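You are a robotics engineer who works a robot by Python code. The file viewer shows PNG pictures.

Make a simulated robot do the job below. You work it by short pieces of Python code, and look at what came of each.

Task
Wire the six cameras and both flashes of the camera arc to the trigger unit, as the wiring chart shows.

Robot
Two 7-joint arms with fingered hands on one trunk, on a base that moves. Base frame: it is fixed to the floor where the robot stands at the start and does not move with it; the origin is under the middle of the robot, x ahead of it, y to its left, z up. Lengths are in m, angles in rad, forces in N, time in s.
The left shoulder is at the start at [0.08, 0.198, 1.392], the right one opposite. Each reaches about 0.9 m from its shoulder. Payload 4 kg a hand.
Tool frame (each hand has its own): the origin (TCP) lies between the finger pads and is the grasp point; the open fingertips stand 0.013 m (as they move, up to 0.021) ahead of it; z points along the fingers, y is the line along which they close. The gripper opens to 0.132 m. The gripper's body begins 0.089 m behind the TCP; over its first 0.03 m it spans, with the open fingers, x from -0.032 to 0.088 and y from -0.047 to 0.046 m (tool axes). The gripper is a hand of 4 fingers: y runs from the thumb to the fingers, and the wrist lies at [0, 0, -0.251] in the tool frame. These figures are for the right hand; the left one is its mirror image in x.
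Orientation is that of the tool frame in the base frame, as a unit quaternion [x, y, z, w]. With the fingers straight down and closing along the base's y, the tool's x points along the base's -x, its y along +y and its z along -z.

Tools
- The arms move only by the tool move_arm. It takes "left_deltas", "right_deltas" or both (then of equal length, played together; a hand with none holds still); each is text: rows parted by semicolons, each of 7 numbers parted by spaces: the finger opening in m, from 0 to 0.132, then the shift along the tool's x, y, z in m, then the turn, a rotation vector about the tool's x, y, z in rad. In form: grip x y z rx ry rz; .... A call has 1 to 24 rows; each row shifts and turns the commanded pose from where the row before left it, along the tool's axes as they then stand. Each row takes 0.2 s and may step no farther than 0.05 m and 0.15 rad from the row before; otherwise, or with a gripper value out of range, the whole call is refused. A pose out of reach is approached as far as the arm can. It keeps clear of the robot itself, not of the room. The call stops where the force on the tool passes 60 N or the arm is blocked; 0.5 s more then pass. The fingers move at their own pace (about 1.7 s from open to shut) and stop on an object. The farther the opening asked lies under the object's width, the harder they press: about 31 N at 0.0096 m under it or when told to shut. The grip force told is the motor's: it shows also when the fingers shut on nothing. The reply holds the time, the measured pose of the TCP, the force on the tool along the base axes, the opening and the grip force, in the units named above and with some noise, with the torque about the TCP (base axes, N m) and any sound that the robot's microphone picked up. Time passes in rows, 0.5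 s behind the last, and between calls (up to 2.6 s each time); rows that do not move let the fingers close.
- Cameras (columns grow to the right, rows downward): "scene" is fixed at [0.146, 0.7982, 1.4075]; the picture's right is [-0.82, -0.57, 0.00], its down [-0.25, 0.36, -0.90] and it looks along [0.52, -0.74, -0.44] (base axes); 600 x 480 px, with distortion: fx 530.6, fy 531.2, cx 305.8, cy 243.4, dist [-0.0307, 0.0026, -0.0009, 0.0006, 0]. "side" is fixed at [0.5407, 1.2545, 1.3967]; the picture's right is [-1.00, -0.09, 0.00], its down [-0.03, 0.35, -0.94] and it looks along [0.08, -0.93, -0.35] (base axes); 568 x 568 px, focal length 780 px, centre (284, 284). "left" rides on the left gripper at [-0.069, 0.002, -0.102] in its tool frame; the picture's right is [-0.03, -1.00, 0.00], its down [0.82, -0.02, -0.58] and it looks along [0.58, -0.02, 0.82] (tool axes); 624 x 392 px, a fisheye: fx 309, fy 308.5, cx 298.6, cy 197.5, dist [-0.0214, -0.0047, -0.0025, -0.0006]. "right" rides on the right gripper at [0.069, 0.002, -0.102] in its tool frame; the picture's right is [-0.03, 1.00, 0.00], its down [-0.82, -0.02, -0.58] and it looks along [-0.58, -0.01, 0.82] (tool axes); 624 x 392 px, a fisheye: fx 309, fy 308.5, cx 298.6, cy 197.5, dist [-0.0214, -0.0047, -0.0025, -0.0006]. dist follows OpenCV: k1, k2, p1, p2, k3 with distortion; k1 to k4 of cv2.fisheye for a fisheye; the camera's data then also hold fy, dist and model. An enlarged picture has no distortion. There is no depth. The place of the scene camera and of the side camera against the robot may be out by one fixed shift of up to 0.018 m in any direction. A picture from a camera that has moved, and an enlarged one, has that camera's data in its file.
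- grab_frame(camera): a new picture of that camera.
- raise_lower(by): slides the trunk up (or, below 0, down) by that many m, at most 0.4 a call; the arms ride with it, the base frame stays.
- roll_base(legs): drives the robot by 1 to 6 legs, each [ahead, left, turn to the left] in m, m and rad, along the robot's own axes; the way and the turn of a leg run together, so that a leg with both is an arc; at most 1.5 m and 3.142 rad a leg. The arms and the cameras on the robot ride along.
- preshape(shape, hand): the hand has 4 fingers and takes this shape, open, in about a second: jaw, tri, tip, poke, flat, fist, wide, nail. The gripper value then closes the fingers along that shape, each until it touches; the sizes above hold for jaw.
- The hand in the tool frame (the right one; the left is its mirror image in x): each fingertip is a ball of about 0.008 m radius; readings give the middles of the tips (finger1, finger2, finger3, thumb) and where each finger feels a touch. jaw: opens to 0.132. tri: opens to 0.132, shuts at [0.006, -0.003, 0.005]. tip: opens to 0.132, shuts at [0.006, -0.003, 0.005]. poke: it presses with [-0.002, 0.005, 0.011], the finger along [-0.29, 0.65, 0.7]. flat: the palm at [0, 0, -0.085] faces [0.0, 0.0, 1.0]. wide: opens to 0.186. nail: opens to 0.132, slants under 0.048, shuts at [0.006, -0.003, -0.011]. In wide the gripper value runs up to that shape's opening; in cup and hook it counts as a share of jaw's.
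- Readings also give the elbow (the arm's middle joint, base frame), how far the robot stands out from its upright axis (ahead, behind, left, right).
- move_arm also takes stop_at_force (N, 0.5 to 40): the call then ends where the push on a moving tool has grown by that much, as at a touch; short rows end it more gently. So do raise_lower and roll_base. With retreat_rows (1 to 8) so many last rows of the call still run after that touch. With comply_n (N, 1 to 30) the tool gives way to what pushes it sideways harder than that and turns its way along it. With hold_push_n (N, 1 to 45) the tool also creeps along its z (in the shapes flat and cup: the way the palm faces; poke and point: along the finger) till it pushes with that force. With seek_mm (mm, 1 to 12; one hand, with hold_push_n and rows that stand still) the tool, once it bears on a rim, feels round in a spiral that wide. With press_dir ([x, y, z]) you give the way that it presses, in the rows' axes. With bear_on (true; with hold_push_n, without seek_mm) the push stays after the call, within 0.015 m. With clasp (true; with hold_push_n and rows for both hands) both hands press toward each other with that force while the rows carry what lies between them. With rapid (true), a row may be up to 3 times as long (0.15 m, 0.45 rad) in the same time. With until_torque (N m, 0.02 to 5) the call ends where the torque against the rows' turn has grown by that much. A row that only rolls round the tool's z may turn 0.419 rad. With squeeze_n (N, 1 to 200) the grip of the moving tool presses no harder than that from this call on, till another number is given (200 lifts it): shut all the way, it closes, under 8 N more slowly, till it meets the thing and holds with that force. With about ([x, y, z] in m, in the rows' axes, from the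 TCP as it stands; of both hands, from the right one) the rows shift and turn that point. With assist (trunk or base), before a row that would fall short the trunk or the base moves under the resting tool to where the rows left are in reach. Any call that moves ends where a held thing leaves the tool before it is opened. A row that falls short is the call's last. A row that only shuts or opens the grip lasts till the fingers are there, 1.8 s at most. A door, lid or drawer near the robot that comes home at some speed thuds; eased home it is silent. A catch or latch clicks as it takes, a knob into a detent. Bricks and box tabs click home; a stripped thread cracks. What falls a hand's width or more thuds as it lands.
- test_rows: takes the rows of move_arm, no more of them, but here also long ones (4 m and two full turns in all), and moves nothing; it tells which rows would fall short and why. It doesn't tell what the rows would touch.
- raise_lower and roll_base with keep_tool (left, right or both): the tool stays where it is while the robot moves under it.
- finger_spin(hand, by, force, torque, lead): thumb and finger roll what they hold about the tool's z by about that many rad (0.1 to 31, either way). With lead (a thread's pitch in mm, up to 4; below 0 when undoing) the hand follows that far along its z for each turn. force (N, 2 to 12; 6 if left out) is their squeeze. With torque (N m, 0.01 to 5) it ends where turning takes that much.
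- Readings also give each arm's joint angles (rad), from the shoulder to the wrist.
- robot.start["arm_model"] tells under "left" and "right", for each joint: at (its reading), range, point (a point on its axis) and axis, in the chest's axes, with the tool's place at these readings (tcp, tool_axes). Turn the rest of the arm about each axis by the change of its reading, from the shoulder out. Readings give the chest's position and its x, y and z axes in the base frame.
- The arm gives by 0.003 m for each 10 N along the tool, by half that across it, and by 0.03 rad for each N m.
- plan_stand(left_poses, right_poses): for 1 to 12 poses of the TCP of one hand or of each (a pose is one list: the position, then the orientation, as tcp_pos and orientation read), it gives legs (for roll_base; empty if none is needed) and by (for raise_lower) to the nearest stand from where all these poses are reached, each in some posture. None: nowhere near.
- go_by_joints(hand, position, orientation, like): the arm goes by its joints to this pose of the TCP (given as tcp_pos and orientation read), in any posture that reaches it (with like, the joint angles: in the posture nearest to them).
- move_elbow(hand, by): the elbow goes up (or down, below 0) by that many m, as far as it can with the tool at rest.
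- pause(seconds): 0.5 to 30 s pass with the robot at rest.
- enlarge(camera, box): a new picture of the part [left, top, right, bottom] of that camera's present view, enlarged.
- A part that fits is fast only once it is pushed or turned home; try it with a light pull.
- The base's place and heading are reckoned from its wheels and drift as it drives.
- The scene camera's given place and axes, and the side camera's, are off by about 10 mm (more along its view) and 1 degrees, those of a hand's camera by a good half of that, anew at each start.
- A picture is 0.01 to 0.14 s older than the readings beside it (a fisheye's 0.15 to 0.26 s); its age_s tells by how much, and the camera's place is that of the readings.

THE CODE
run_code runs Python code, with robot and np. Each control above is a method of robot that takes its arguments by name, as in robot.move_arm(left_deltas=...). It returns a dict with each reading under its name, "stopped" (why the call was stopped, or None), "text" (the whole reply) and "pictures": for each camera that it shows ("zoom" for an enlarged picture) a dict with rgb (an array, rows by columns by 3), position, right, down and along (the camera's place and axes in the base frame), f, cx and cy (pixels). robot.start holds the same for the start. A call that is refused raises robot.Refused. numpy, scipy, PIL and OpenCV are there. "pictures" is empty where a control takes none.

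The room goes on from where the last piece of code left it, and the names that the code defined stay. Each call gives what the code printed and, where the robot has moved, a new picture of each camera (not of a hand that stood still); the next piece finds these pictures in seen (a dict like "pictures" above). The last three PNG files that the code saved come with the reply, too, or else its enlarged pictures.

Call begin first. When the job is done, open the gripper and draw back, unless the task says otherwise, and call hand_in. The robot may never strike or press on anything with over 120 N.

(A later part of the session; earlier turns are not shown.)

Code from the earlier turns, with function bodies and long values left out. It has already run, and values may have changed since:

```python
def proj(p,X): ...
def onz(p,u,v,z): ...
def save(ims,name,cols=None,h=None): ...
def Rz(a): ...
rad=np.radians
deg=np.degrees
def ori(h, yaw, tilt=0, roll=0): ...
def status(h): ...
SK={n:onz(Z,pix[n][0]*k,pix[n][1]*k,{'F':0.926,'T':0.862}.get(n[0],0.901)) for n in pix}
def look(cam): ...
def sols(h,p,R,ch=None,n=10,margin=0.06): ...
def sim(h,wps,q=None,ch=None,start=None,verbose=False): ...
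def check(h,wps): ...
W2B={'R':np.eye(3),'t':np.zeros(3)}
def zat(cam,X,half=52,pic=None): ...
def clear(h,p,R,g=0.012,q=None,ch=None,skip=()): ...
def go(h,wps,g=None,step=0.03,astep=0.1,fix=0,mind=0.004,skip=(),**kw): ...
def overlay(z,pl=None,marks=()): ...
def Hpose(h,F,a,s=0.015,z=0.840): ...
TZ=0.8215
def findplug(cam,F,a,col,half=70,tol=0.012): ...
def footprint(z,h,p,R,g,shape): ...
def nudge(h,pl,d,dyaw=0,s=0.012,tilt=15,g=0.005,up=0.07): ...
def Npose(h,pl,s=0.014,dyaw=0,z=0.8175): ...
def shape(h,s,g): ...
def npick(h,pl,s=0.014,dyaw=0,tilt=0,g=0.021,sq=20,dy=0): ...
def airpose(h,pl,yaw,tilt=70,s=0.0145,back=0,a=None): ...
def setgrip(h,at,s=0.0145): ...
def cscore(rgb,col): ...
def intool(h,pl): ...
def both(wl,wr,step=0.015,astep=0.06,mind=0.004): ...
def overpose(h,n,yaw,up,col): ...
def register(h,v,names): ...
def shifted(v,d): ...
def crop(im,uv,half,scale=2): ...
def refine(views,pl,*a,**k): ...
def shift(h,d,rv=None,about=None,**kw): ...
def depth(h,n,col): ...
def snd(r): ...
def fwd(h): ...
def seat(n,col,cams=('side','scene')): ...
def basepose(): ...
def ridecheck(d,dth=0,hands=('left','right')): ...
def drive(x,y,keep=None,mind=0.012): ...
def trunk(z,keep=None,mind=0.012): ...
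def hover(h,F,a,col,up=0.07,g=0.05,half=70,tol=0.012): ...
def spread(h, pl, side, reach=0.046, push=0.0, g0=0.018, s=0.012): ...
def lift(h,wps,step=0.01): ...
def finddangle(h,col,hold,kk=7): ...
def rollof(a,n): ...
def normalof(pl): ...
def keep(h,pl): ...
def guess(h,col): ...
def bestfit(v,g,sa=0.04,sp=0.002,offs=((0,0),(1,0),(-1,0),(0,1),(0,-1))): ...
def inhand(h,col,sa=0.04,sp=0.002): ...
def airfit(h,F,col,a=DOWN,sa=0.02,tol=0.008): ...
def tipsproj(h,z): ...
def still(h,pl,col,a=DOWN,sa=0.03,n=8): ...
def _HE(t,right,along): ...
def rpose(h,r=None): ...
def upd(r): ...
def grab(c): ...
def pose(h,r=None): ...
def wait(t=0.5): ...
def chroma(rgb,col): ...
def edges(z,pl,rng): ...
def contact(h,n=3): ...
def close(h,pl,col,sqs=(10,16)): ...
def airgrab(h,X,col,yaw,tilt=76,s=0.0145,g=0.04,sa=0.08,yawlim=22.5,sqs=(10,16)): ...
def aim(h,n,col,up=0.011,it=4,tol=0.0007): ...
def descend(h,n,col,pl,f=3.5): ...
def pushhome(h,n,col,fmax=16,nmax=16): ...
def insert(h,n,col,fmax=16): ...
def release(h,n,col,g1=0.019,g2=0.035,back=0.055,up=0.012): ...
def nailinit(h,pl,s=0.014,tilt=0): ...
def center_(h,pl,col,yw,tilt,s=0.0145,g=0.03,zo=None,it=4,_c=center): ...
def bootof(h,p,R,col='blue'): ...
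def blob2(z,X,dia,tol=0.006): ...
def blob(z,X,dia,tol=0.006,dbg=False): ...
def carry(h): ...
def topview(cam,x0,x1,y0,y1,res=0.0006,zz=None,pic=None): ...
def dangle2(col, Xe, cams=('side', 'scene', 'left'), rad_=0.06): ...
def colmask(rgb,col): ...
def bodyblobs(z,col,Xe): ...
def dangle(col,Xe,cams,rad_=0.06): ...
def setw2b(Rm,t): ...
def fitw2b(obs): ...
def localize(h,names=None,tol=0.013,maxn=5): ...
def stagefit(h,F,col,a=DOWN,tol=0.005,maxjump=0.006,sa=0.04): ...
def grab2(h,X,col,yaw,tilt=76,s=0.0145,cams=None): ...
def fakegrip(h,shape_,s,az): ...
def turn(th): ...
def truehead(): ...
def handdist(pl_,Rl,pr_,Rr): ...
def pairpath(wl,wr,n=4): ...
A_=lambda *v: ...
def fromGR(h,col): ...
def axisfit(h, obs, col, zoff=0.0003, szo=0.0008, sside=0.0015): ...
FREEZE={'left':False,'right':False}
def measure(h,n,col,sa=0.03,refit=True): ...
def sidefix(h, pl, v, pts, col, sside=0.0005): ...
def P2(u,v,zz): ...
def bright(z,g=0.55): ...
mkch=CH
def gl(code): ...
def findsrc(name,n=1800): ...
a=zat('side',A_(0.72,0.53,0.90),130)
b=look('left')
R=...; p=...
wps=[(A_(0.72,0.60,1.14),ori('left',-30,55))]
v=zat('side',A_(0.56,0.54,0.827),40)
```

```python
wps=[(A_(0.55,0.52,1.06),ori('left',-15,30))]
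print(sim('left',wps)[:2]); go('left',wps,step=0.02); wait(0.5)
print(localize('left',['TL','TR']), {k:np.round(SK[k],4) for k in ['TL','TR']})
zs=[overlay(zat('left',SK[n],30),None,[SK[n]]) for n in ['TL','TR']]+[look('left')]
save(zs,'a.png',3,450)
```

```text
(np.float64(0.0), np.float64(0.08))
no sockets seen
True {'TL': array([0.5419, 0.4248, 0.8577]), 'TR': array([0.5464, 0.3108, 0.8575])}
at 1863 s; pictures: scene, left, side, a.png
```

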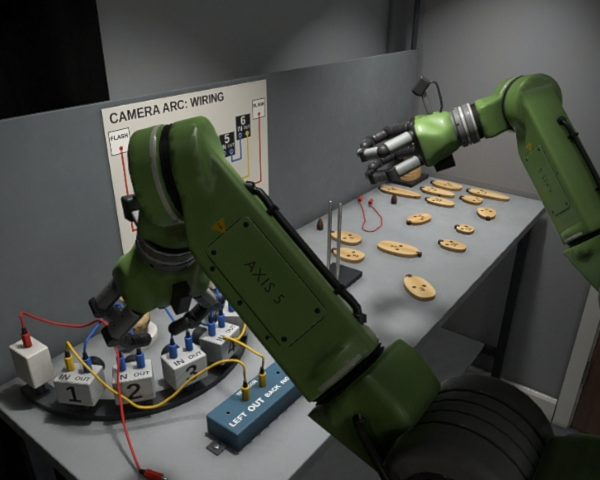

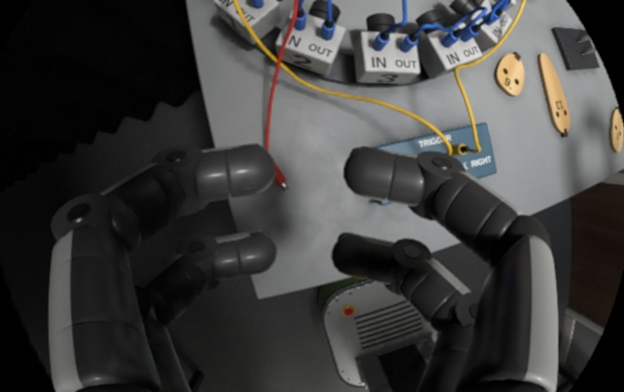

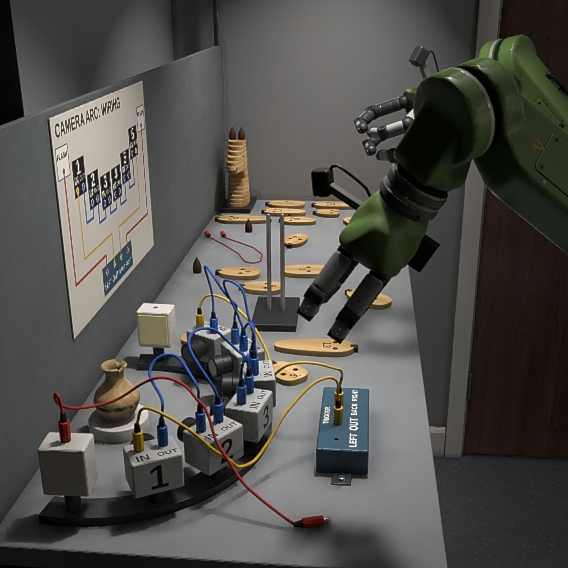

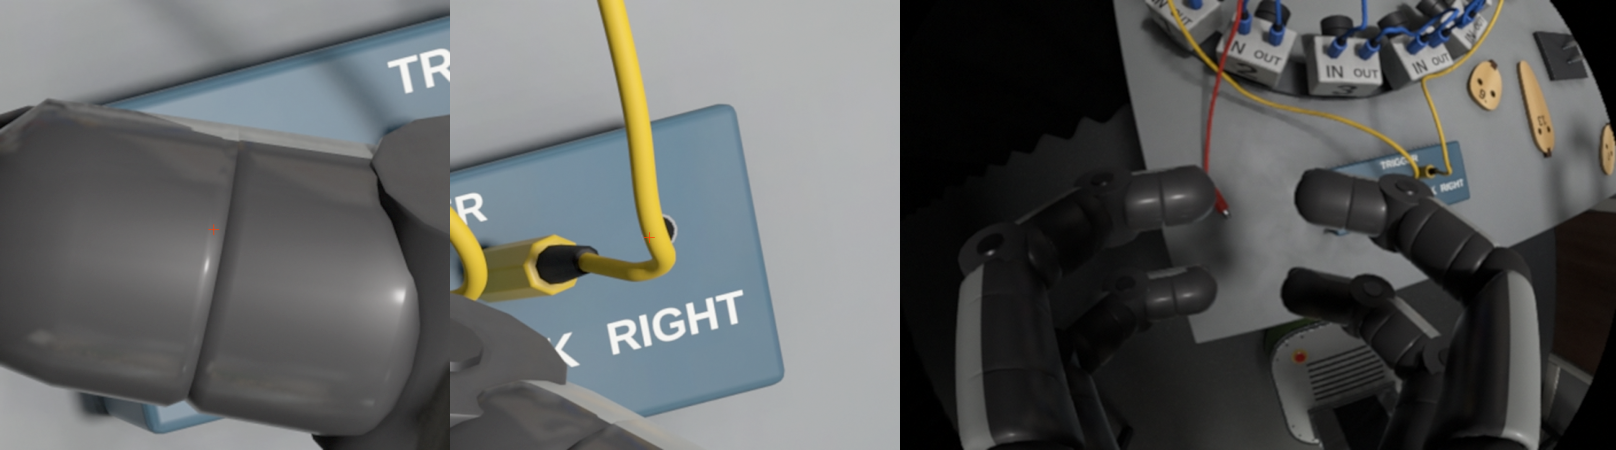

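```python
wps=[(A_(0.52,0.44,1.05),ori('left',-20,22))]
print(sim('left',wps)[:2]); go('left',wps,step=0.02); wait(0.5)
print(localize('left',['TL','TR']), {k:np.round(SK[k],4) for k in ['TL','TR']})
zs=[overlay(zat('left',SK[n],30),None,[SK[n]]) for n in ['TL','TR']]+[look('left')]
save(zs,'a.png',3,450)
```

```text
(np.float64(0.0), np.float64(0.07))
localize ['TR'] shift mm [ 1.5 -3.3  0. ] rot 0.0 res 0.0 total rot 3.82
True {'TL': array([0.5434, 0.4215, 0.8577]), 'TR': array([0.5479, 0.3075, 0.8575])}
at 1865 s; pictures: scene, left, side, a.png
```

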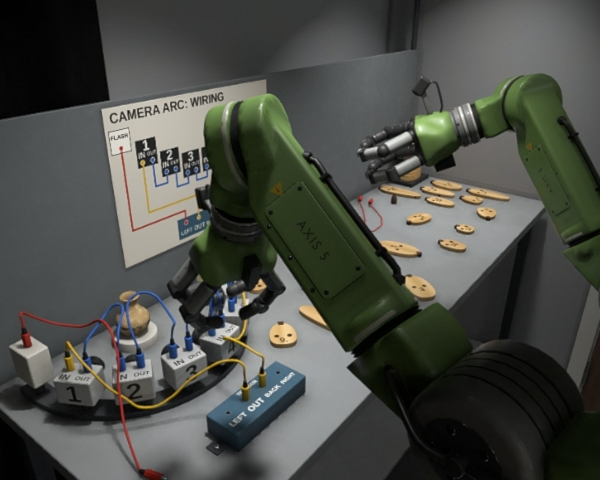

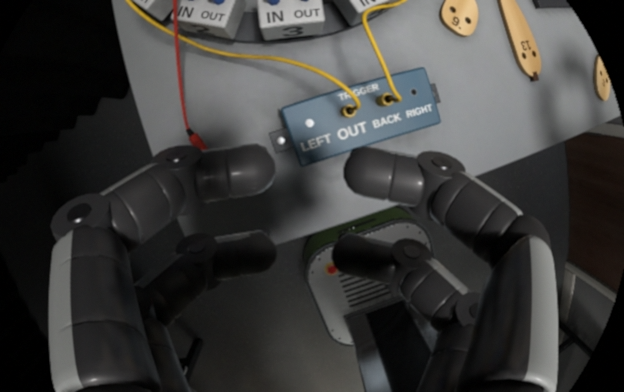

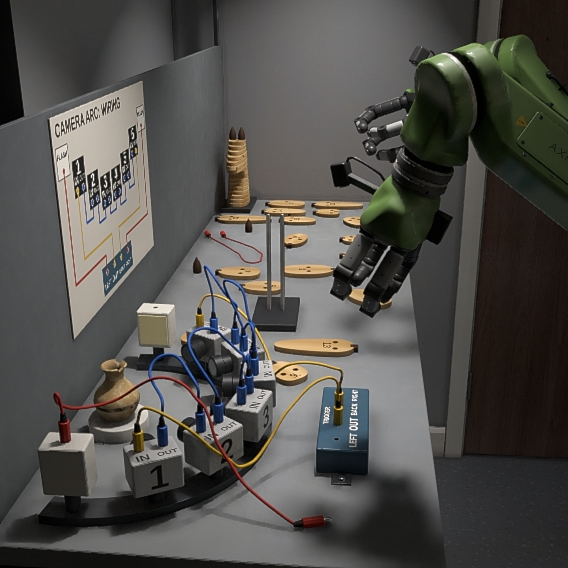

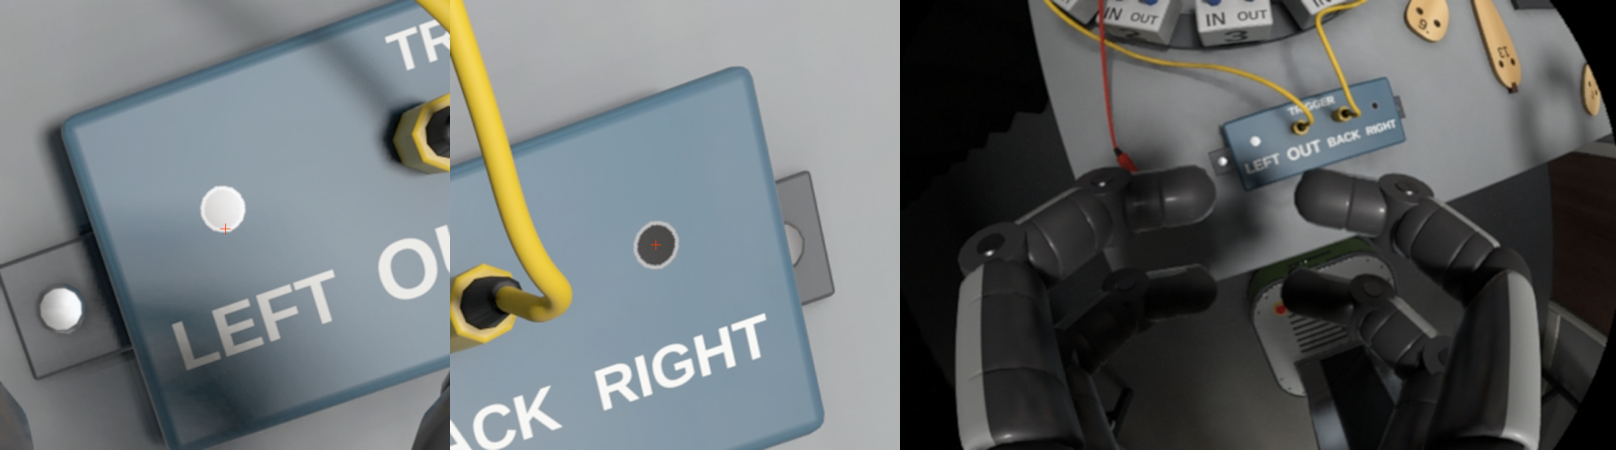

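```python
findsrc('fitw2b'); findsrc('setw2b')
z_=zat('left',SK['TL'],30); XL=onz(z_,223*624/450,209*624/450,SK['TL'][2]); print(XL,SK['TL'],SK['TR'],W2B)
```

```text
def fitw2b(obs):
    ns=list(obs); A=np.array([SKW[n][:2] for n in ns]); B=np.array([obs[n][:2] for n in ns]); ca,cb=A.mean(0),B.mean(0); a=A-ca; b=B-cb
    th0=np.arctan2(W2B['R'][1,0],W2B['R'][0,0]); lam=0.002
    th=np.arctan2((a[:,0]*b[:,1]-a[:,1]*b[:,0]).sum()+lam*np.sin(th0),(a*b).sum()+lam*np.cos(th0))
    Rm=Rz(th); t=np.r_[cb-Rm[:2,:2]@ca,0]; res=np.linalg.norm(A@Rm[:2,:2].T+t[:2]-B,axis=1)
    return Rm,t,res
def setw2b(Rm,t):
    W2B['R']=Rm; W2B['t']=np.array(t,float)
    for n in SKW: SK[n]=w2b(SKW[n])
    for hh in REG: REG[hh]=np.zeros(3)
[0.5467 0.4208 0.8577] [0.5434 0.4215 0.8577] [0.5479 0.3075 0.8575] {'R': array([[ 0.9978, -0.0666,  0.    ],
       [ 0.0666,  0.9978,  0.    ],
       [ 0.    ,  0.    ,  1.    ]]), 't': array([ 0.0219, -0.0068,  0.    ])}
at 1865 s; pictures: 3309_zoom.png
```

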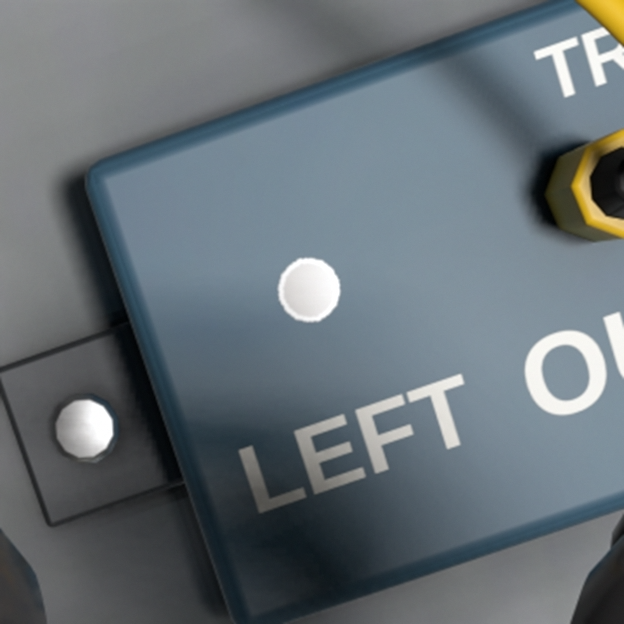

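```python
XR=SK['TR'].copy(); W2B['R']=Rz(rad(2.1))
Rm,t_,res=fitw2b({'TL':XL,'TR':XR}); setw2b(Rm,t_); print(deg(np.arctan2(Rm[1,0],Rm[0,0])),res,SK['TL'],truehead())
v=zat('side',A_(0.56,0.54,0.827),40)
import cv2
# front and rear of the body in the side view
m=(v['rgb'][:,:,0].astype(int)-v['rgb'][:,:,1]>50); n_,lab,st,ce=cv2.connectedComponentsWithStats(m.astype(np.uint8)); print(st[1:],ce[1:])
save([v],'a.png',1,568)
```

```text
2.1595204077884356 [0.0004 0.0004] [0.5467 0.4212 0.8577] 0.008309258620081202
[[   0  222  106   88 1900]
 [ 163  255  160   65 6128]
 [ 310  255    1    1    1]
 [ 296  261    3    2    5]
 [ 300  265    2    2    3]
 [ 315  268    2    3    4]
 [ 305  270    2    3    4]
 [ 286  289    3    3    6]
 [ 321  306    1    1    1]] [[ 50.3116 267.6463]
 [228.5604 285.5157]
 [310.     255.    ]
 [297.2    261.6   ]
 [300.6667 265.6667]
 [315.5    269.    ]
 [305.25   271.    ]
 [287.     289.8333]
 [321.     306.    ]]
at 1865 s; pictures: a.png
```

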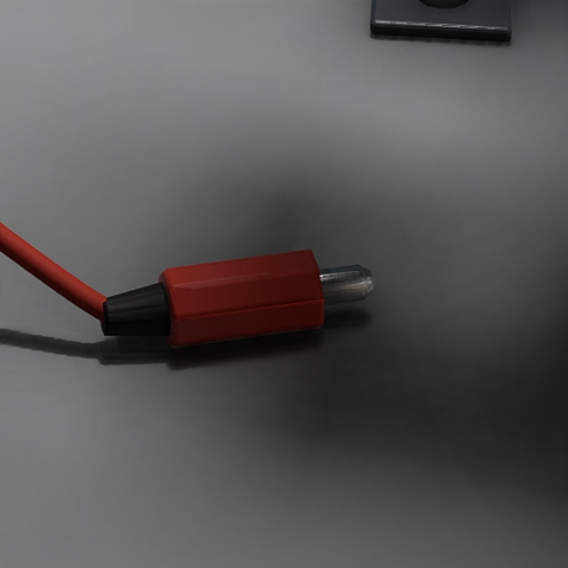

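```python
Ff=onz(v,318,287,0.827); Rr=onz(v,165,308,0.827); aa=(Ff-Rr)/np.linalg.norm(Ff-Rr); print(Ff,aa,np.linalg.norm(Ff-Rr))
pg,Rg=Hpose('left',Ff,aa); wps=[(pg+A_(-0.02,-0.01,0.16),ori('left',-5,10)),(pg+A_(-0.0,0,0.09),Rg)]
print(sim('left',wps,verbose=True)[:2],check('left',wps))
go('left',wps[:1],step=0.02)
pl=hover('left',Ff,aa,'red',up=0.09,g=0.02); print(pl['F'],pl['a'])
z_=look('left')
save([overlay(pl['z'],pl),footprint(zat('left',pl['F'],150),'left',*Npose('left',pl,0.015),0.021,'nail'),zat('side',pl['F']+A_(0.04,0,0.05),110)],'a.png',3,600)
```

```text
[0.5538 0.5408 0.827 ] [-0.9495 -0.3136  0.    ] 0.024609050541617036
   0.0 [-0.02  0.29  1.23  0.46  0.84 -2.27  2.29]
   0.0 [-0.02  0.61  0.82  0.28  0.74 -2.13  2.6 ]
(np.float64(0.0), np.float64(0.11)) True
plug [0.5546 0.5401 0.827 ] 18.3 cost 21.9 [337]
[0.5546 0.5401 0.827 ] [-0.9492 -0.3147  0.    ]
at 1868 s; pictures: scene, left, side, a.png
```

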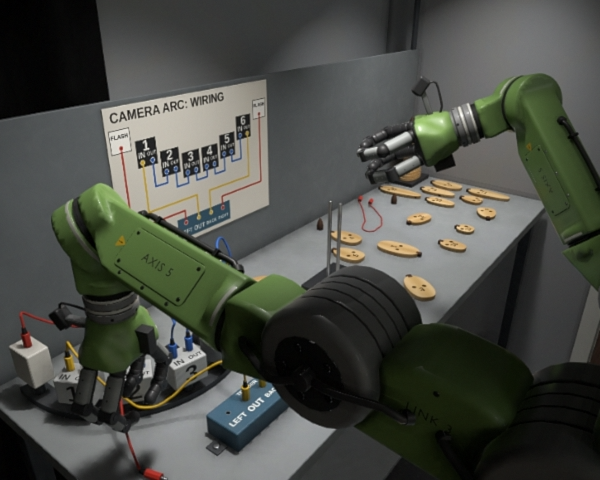

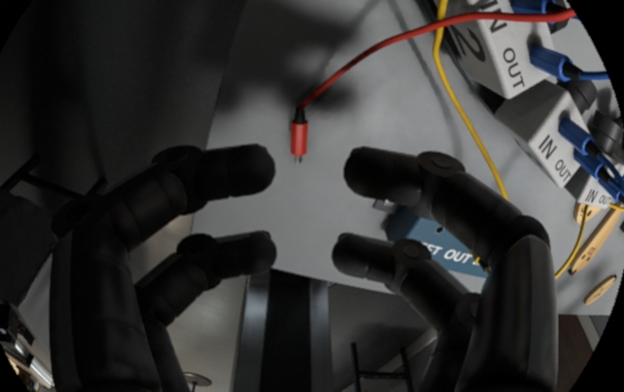

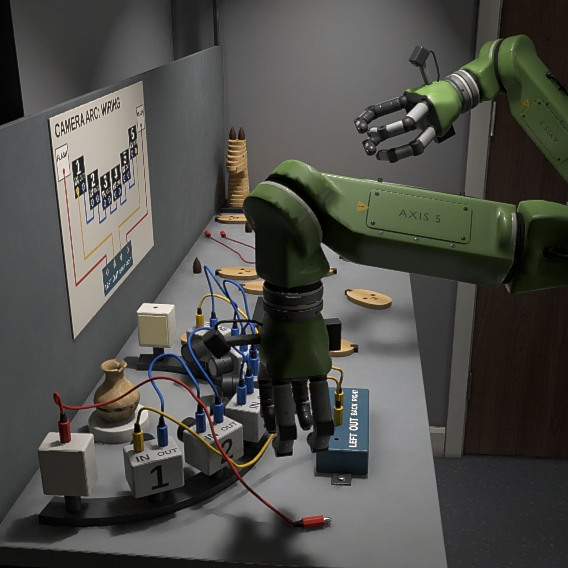

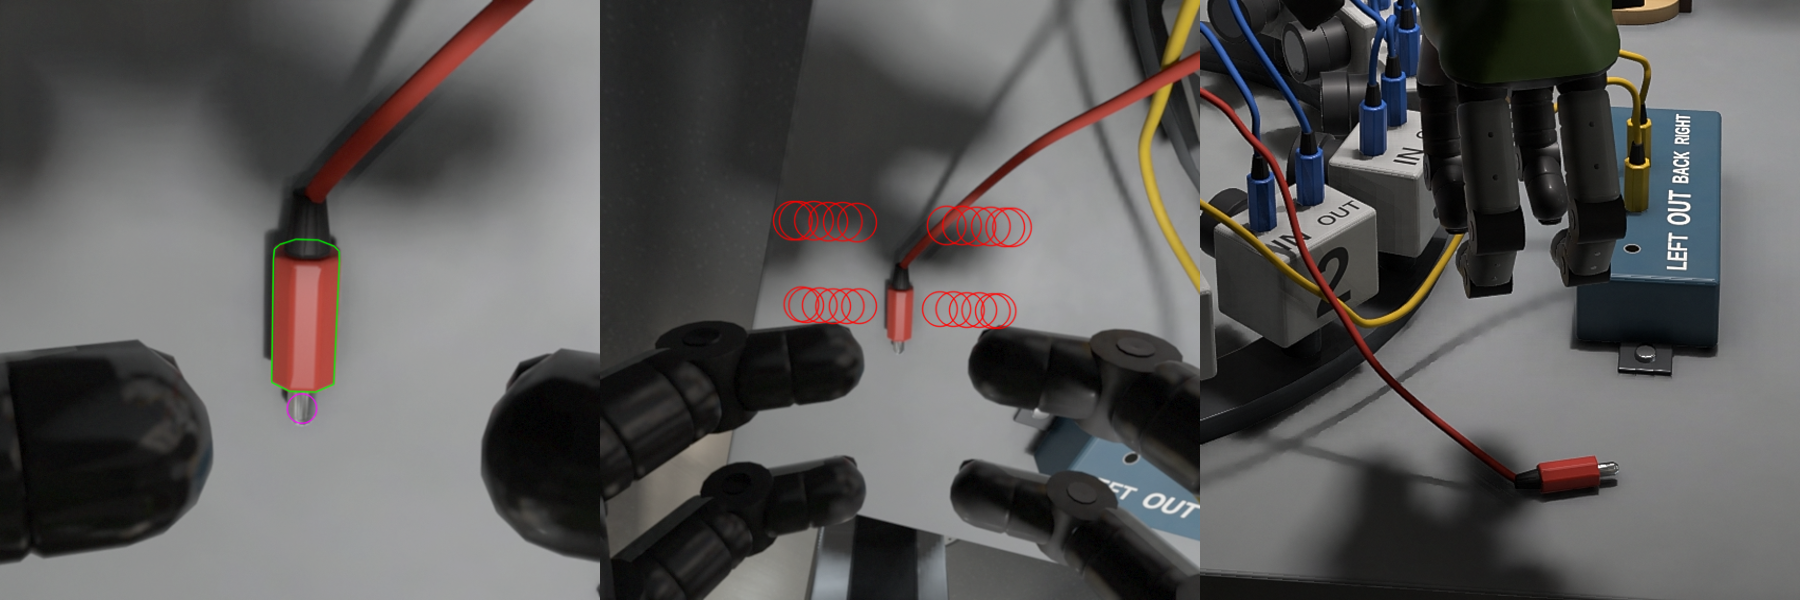

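```python
findsrc('nudge'); findsrc('spread'); findsrc('shape')
zl=zat('left',pl['F'],150); zs_=zat('side',pl['F']+A_(0.04,0,0.03),70)
save([zl,zs_],'a.png',2,624)
```

```text
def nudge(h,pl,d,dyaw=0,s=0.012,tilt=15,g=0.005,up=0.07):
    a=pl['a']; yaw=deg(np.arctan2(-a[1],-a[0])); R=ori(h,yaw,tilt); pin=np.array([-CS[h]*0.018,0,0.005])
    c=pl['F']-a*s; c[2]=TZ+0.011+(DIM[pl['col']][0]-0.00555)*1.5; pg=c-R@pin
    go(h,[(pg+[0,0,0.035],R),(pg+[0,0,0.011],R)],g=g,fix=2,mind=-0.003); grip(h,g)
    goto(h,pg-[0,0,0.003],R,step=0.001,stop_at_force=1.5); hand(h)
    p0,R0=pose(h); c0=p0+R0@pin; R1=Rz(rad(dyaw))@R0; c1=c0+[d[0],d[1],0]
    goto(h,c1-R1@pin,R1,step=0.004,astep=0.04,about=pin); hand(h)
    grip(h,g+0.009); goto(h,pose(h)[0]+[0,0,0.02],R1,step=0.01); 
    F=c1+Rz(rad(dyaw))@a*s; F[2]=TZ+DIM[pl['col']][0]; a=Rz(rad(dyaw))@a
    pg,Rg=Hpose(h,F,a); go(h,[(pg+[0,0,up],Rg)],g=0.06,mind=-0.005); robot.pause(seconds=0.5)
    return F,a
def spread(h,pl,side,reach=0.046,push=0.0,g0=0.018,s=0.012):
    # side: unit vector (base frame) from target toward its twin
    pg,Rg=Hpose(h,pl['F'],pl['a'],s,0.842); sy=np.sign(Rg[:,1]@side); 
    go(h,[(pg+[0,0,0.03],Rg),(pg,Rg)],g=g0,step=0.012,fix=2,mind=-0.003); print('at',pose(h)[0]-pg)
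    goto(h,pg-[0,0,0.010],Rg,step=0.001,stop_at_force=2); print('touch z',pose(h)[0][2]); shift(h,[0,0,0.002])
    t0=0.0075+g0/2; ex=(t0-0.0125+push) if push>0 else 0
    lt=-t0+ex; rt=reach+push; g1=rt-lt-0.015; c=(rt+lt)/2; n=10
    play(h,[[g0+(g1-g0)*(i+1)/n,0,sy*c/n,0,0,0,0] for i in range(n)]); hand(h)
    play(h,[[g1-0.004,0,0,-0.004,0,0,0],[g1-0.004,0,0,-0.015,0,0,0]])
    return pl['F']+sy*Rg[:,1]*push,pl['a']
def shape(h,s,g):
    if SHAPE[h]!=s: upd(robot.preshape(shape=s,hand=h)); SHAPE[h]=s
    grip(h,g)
at 1868 s; pictures: a.png
```

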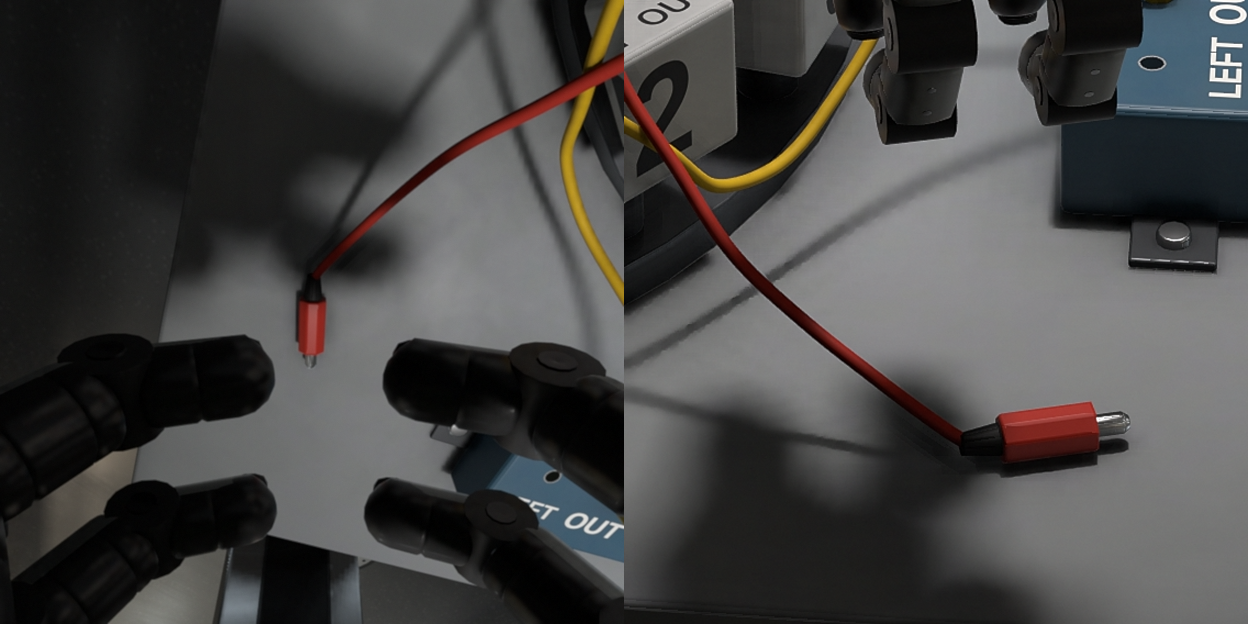

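```python
LC=np.array([(317,276),(338,252),(360,228),(400,190),(450,152),(500,127),(560,100)],float)
SC=np.array([(340,447),(276,402),(200,343),(140,285),(100,243),(60,170),(3,92)],float)
SCd=np.vstack([np.linspace(SC[i],SC[i+1],60) for i in range(len(SC)-1)])
lat=np.array([-pl['a'][1],pl['a'][0],0])
for u,v_ in LC:
    best=None
    for zz in np.arange(0.82,0.97,0.0005):
        X=onz(zl,u,v_,zz); e=np.linalg.norm(SCd-np.array(proj(zs_,X))[:2],axis=1).min()
        if best is None or e<best[0]: best=(e,X)
    X=best[1]; print(np.round(X,4),round(best[0],1),'behind',round(-(X-pl['F'])@pl['a']*1000,1),'lat',round((X-pl['F'])@lat*1000,1),'h',round((X[2]-TZ)*1000,1))
```

```text
[0.5846 0.5483 0.82  ] 9.8 behind 31.1 lat 1.7 h -1.5
[0.5976 0.5439 0.8225] 0.5 behind 42.1 lat 9.9 h 1.0
[0.6109 0.5404 0.8305] 0.2 behind 53.6 lat 17.4 h 9.0
[0.6296 0.5347 0.844 ] 0.3 behind 69.5 lat 28.7 h 22.5
[0.6457 0.5274 0.856 ] 0.1 behind 82.5 lat 40.6 h 34.5
[0.6558 0.5214 0.8705] 0.5 behind 90.2 lat 49.6 h 49.0
[0.6655 0.5133 0.879 ] 0.2 behind 96.9 lat 60.3 h 57.5
at 1868 s; pictures: none, as the robot has not moved
```

```python
shape('left','jaw',0.02)
F2,a2=nudge('left',pl,[-0.008,0.004],dyaw=-34,tilt=22,up=0.08)
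pl=findplug('left',F2,a2,'red',tol=0.012); print(pl['F'],pl['a'])
save([overlay(pl['z'],pl),footprint(zat('left',pl['F'],150),'left',*Npose('left',pl,0.015),0.021,'nail'),zat('side',pl['F']+A_(0.04,0,0.05),110)],'a.png',3,600)
```

```text
STOPPED stopped in row 13 (left hand): the force on the tool changed by as much as was asked; the commanded pose now lies on the row's line, as far along as the tool got
off target left [0.0053 0.0073]
left w 0.0047 f 0.1 tips [[0.018, 0.0106, 0.0045], [0.0179, -0.0096, 0.005]] touch [None, [0.0197, 0.0053, 0.0102], None, None] F [-1.7, 0.0, 1.3]
left w 0.0046 f 0.0 tips [[0.0183, 0.0105, 0.0052], [0.0179, -0.0111, 0.005]] touch [None, None, [0.0219, -0.0059, 0.0089], None] F [0.0, -0.6, 1.0]
plug [0.5508 0.5451 0.8271] 9.3 cost 7.7 [335]
[0.5508 0.5451 0.8271] [-0.9868 -0.1622  0.    ]
at 1885 s; pictures: scene, left, side, a.png
```

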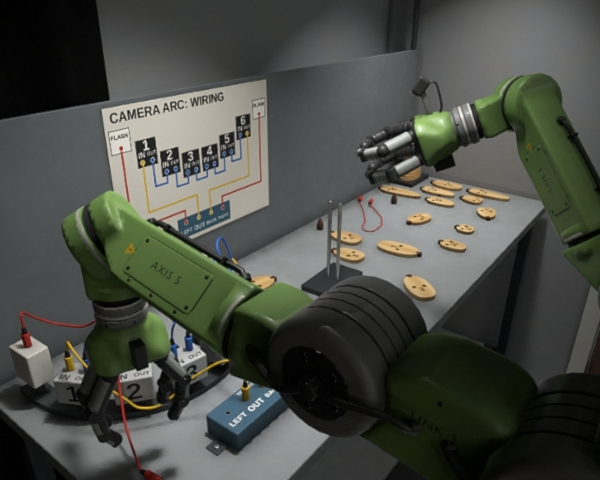

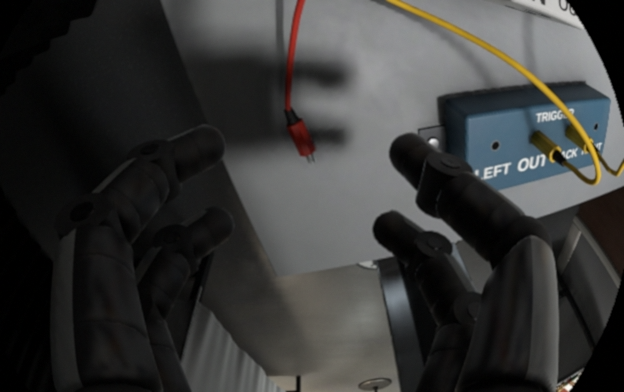

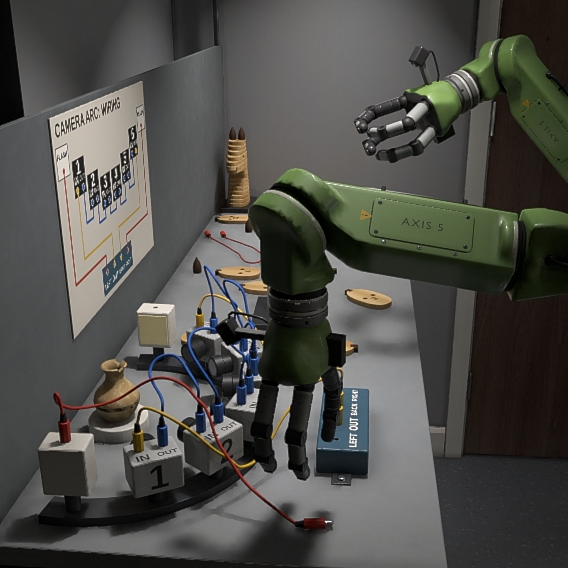

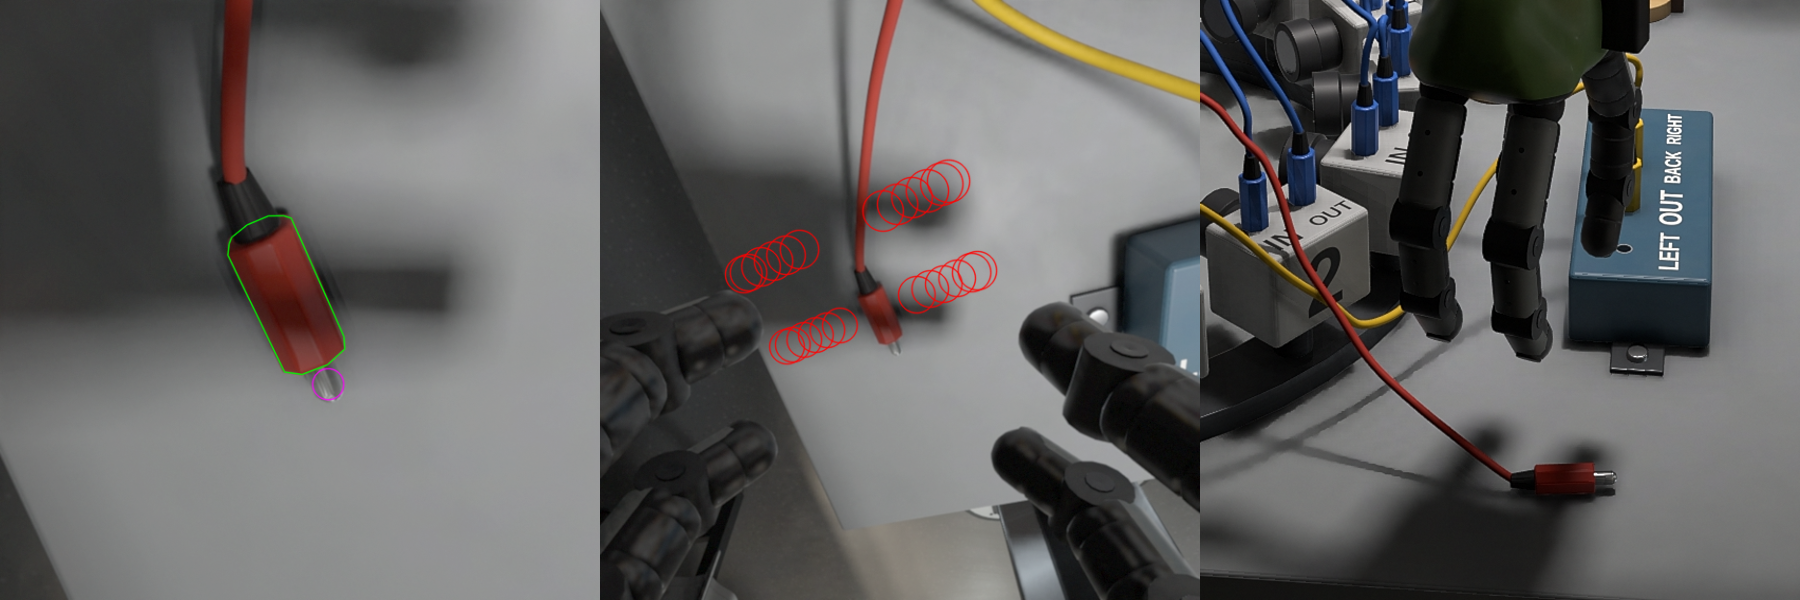

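```python
F2,a2=nudge('left',pl,[-0.004,0.007],dyaw=-25,s=0.006,tilt=22,up=0.08)
pl=findplug('left',F2,a2,'red',tol=0.012); print(pl['F'],pl['a'])
save([overlay(pl['z'],pl),footprint(zat('left',pl['F'],150),'left',*Npose('left',pl,0.015),0.021,'nail'),zat('side',pl['F']+A_(0.04,0,0.05),110)],'a.png',3,600)
```

```text
STOPPED stopped in row 12 (left hand): the force on the tool changed by as much as was asked; the commanded pose now lies on the row's line, as far along as the tool got
off target left [0.0044 0.0022]
left w 0.0037 f 0.0 tips [[0.0177, 0.0104, 0.0059], [0.0176, -0.0102, 0.0051]] touch [None, [0.02, 0.0058, 0.0099], None, None] F [-0.2, 0.5, 1.5]
left w 0.0043 f 0.1 tips [[0.0183, 0.0104, 0.0048], [0.0182, -0.0107, 0.0049]] touch None F [0.1, -0.2, -0.1]
plug [0.5496 0.554  0.8271] -7.8 cost 10.1 [355]
[0.5496 0.554  0.8271] [-0.9909  0.1349  0.    ]
at 1898 s; pictures: scene, left, side, a.png
```

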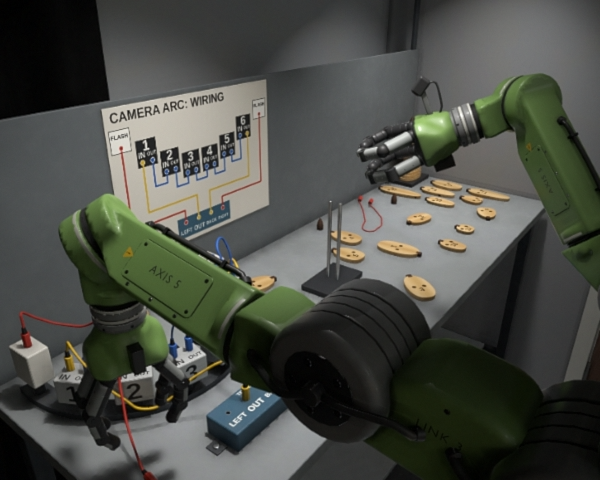

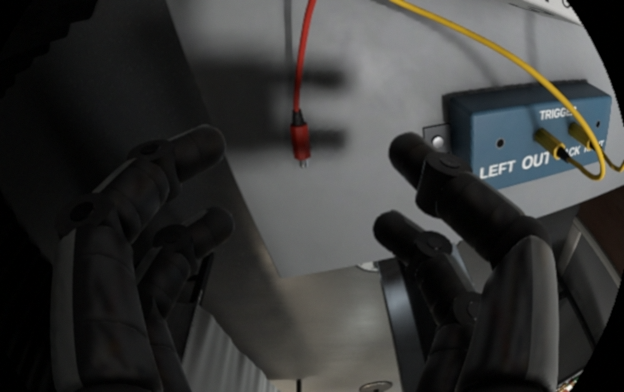

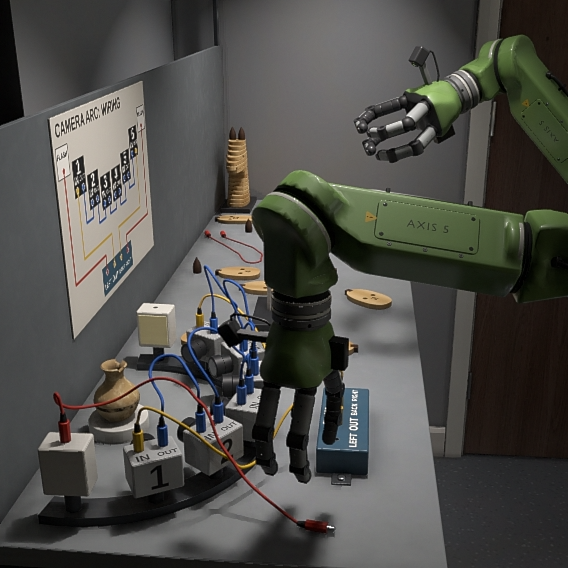

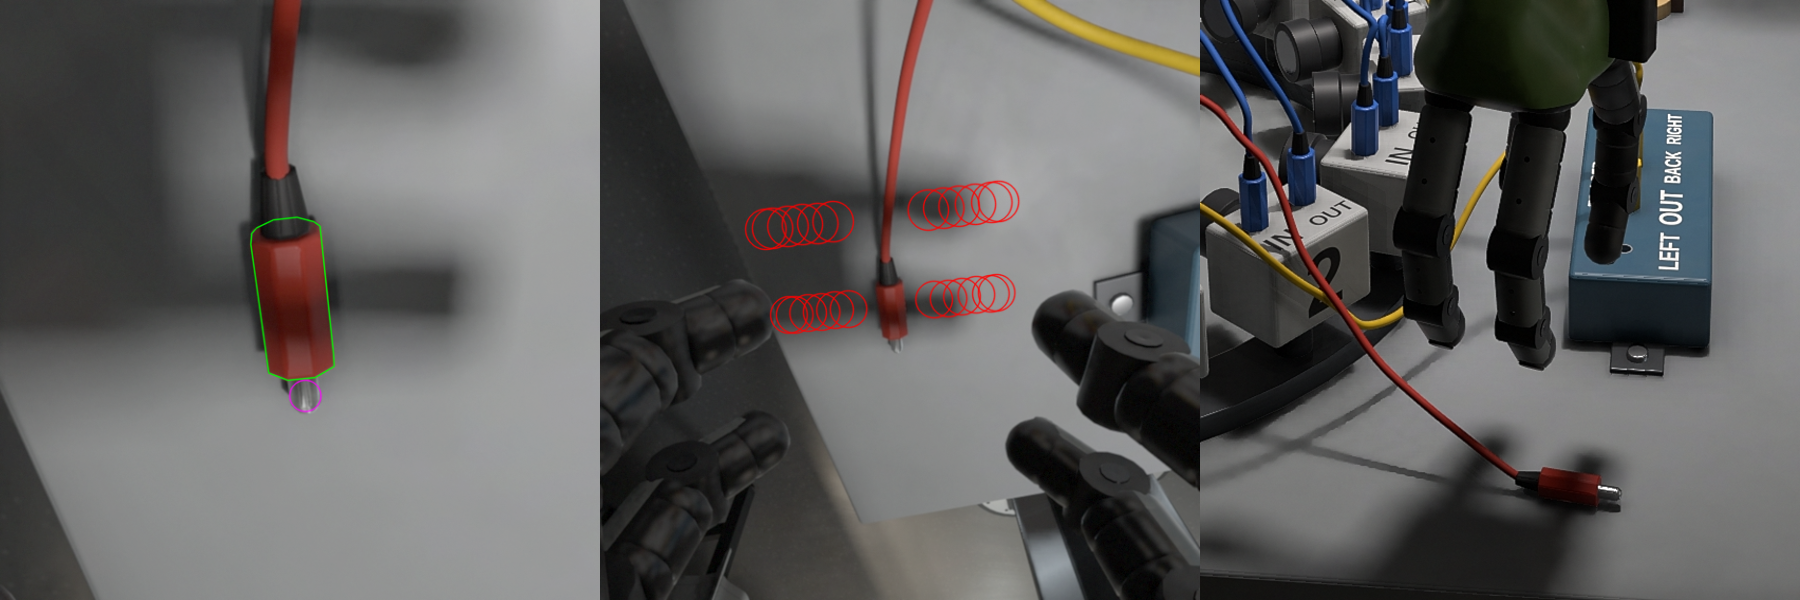

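```python
npick('left',pl,s=0.015,dyaw=-2)
im=nailinit('left',pl,0.015)
plg=fromGR('left','red')
save([im,overlay(zat('side',plg['F'],45),plg)],'a.png',2,600)
```

```text
at [0.5803 0.5488 0.8255] want [0.5822 0.5489 0.8175]
down [0.5821 0.5497 0.8158] [-1.3, -0.4, 4.1] [[-0.0194, 0.0161, -0.0025], None, None, [-0.019, -0.0183, -0.0035]]
left w 0.0034 f 5.7 tips [[0.0178, 0.012, -0.0118], [0.0181, -0.0118, -0.0111]] touch [None, [0.0178, 0.0068, -0.0098], [0.0191, -0.0071, -0.01], None] F [0.1, 0.38, 3.23]
left w 0.0012 f 4.7 tips [[0.0181, 0.0117, -0.0111], [0.0181, -0.0118, -0.0111]] touch [None, [0.0182, 0.0051, -0.0111], [0.0179, -0.0059, -0.0114], None] F [-0.5, 0.3, 1.0]
left w 0.0002 f 19.7 tips [[0.0176, 0.0102, -0.0124], [0.0179, -0.0111, -0.0123]] touch [None, [0.0183, 0.0057, -0.0128], [0.0182, -0.006, -0.0123], None] F [0.04, -0.08, -0.37]
left F [0.5474 0.5544 0.8482] tilt 89.3 a [-0.985  0.172 -0.012] roll 44 cost 20.3 [113] | s 17.2 off [-0.  -0.7  0.8] at [1.    0.002 0.017]
   good 98
at 1912 s; pictures: scene, left, side, a.png
```

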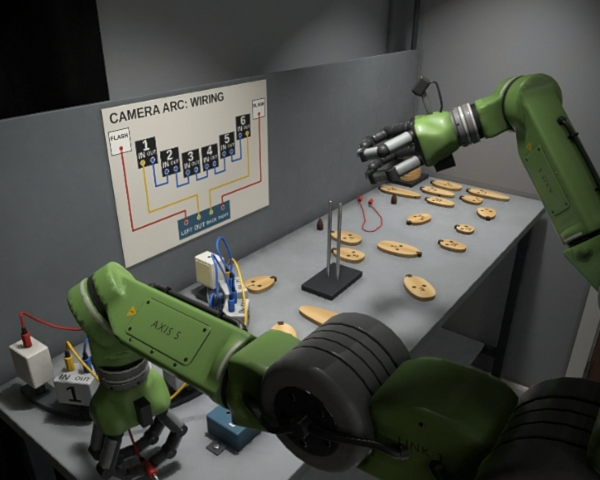

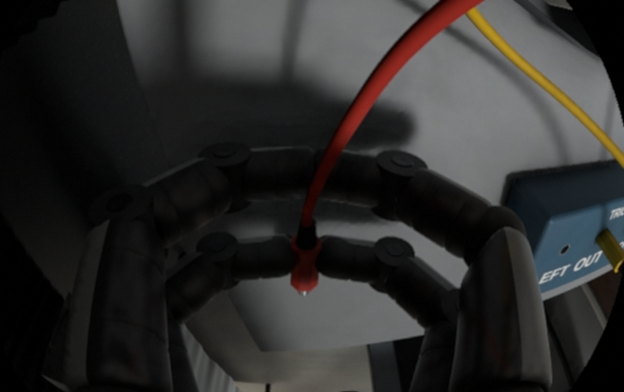

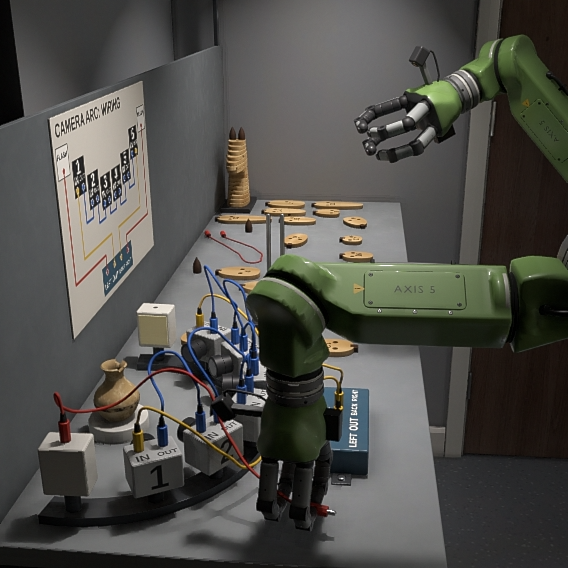

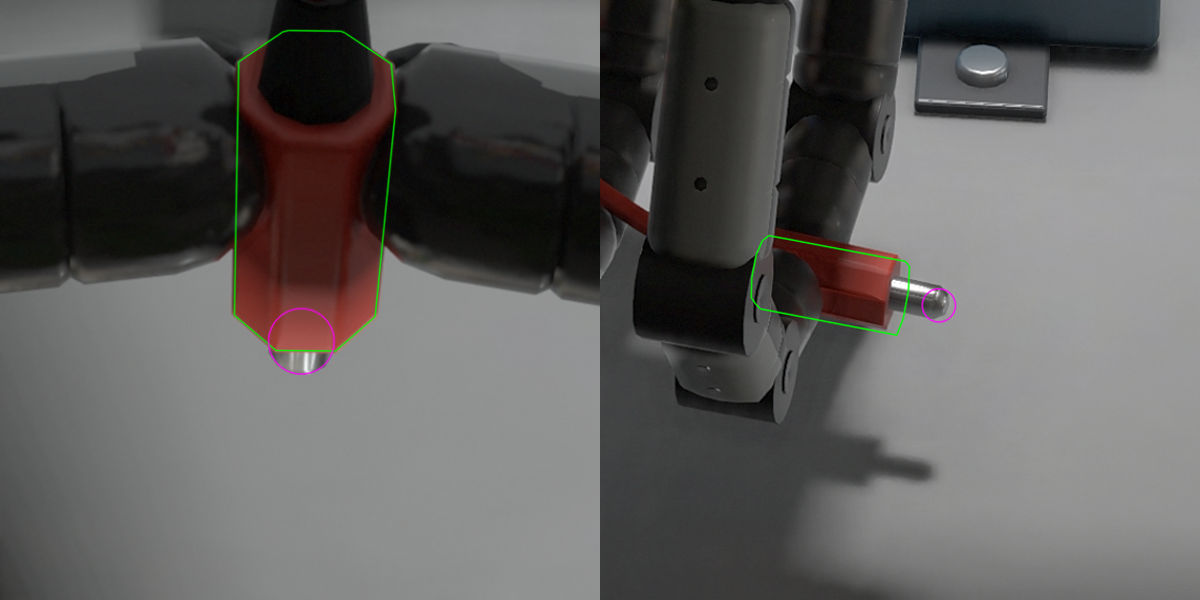

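```python
p,R=overpose('left','TL',-38,0.04,'red')[:2]
wps=[(A_(0.575,0.54,0.90),ori('left',-14,18)),(A_(0.57,0.50,0.955),ori('left',-25,55)),(A_(0.56,0.45,0.96),ori('left',-36,82)),(p,R)]
print(sim('left',wps,verbose=True)[:2],check('left',wps))
lift('left',wps[:3],step=0.01); wait(0.5)
pl=inhand('left','red')
save([overlay(pl['z'],pl),overlay(zat('side',pl['F'],45),pl),zat('side',A_(0.68,0.5,0.92),170)],'a.png',3,600)
```

```text
0.0 [ 0.    0.1   1.09  0.68  0.7  -1.91  1.91]
   0.0 [ 0.09 -0.33  1.02  1.28  0.89 -1.36  1.38]
   0.0 [ 0.13 -0.28  0.63  1.41  1.48 -1.01  0.65]
   0.0 [ 0.06 -0.21  0.46  1.4   1.71 -0.89  0.36]
(np.float64(0.0), np.float64(0.15)) True
left w 0.0002 f 19.8 tips [[0.0176, 0.0102, -0.0124], [0.0179, -0.0111, -0.0123]] touch [None, [0.0182, 0.005, -0.0121], [0.0179, -0.0061, -0.0122], None] F [-0.2, -0.1, -0.3]
left F [0.5482 0.4569 0.922 ] tilt 6.7 a [-0.09   0.075 -0.993] roll 35 cost 30.5 [102] | s 18.5 off [-0.1 -0.9  2.4] at [1.    0.007 0.028]
   good 82
at 1923 s; pictures: scene, left, side, a.png
```

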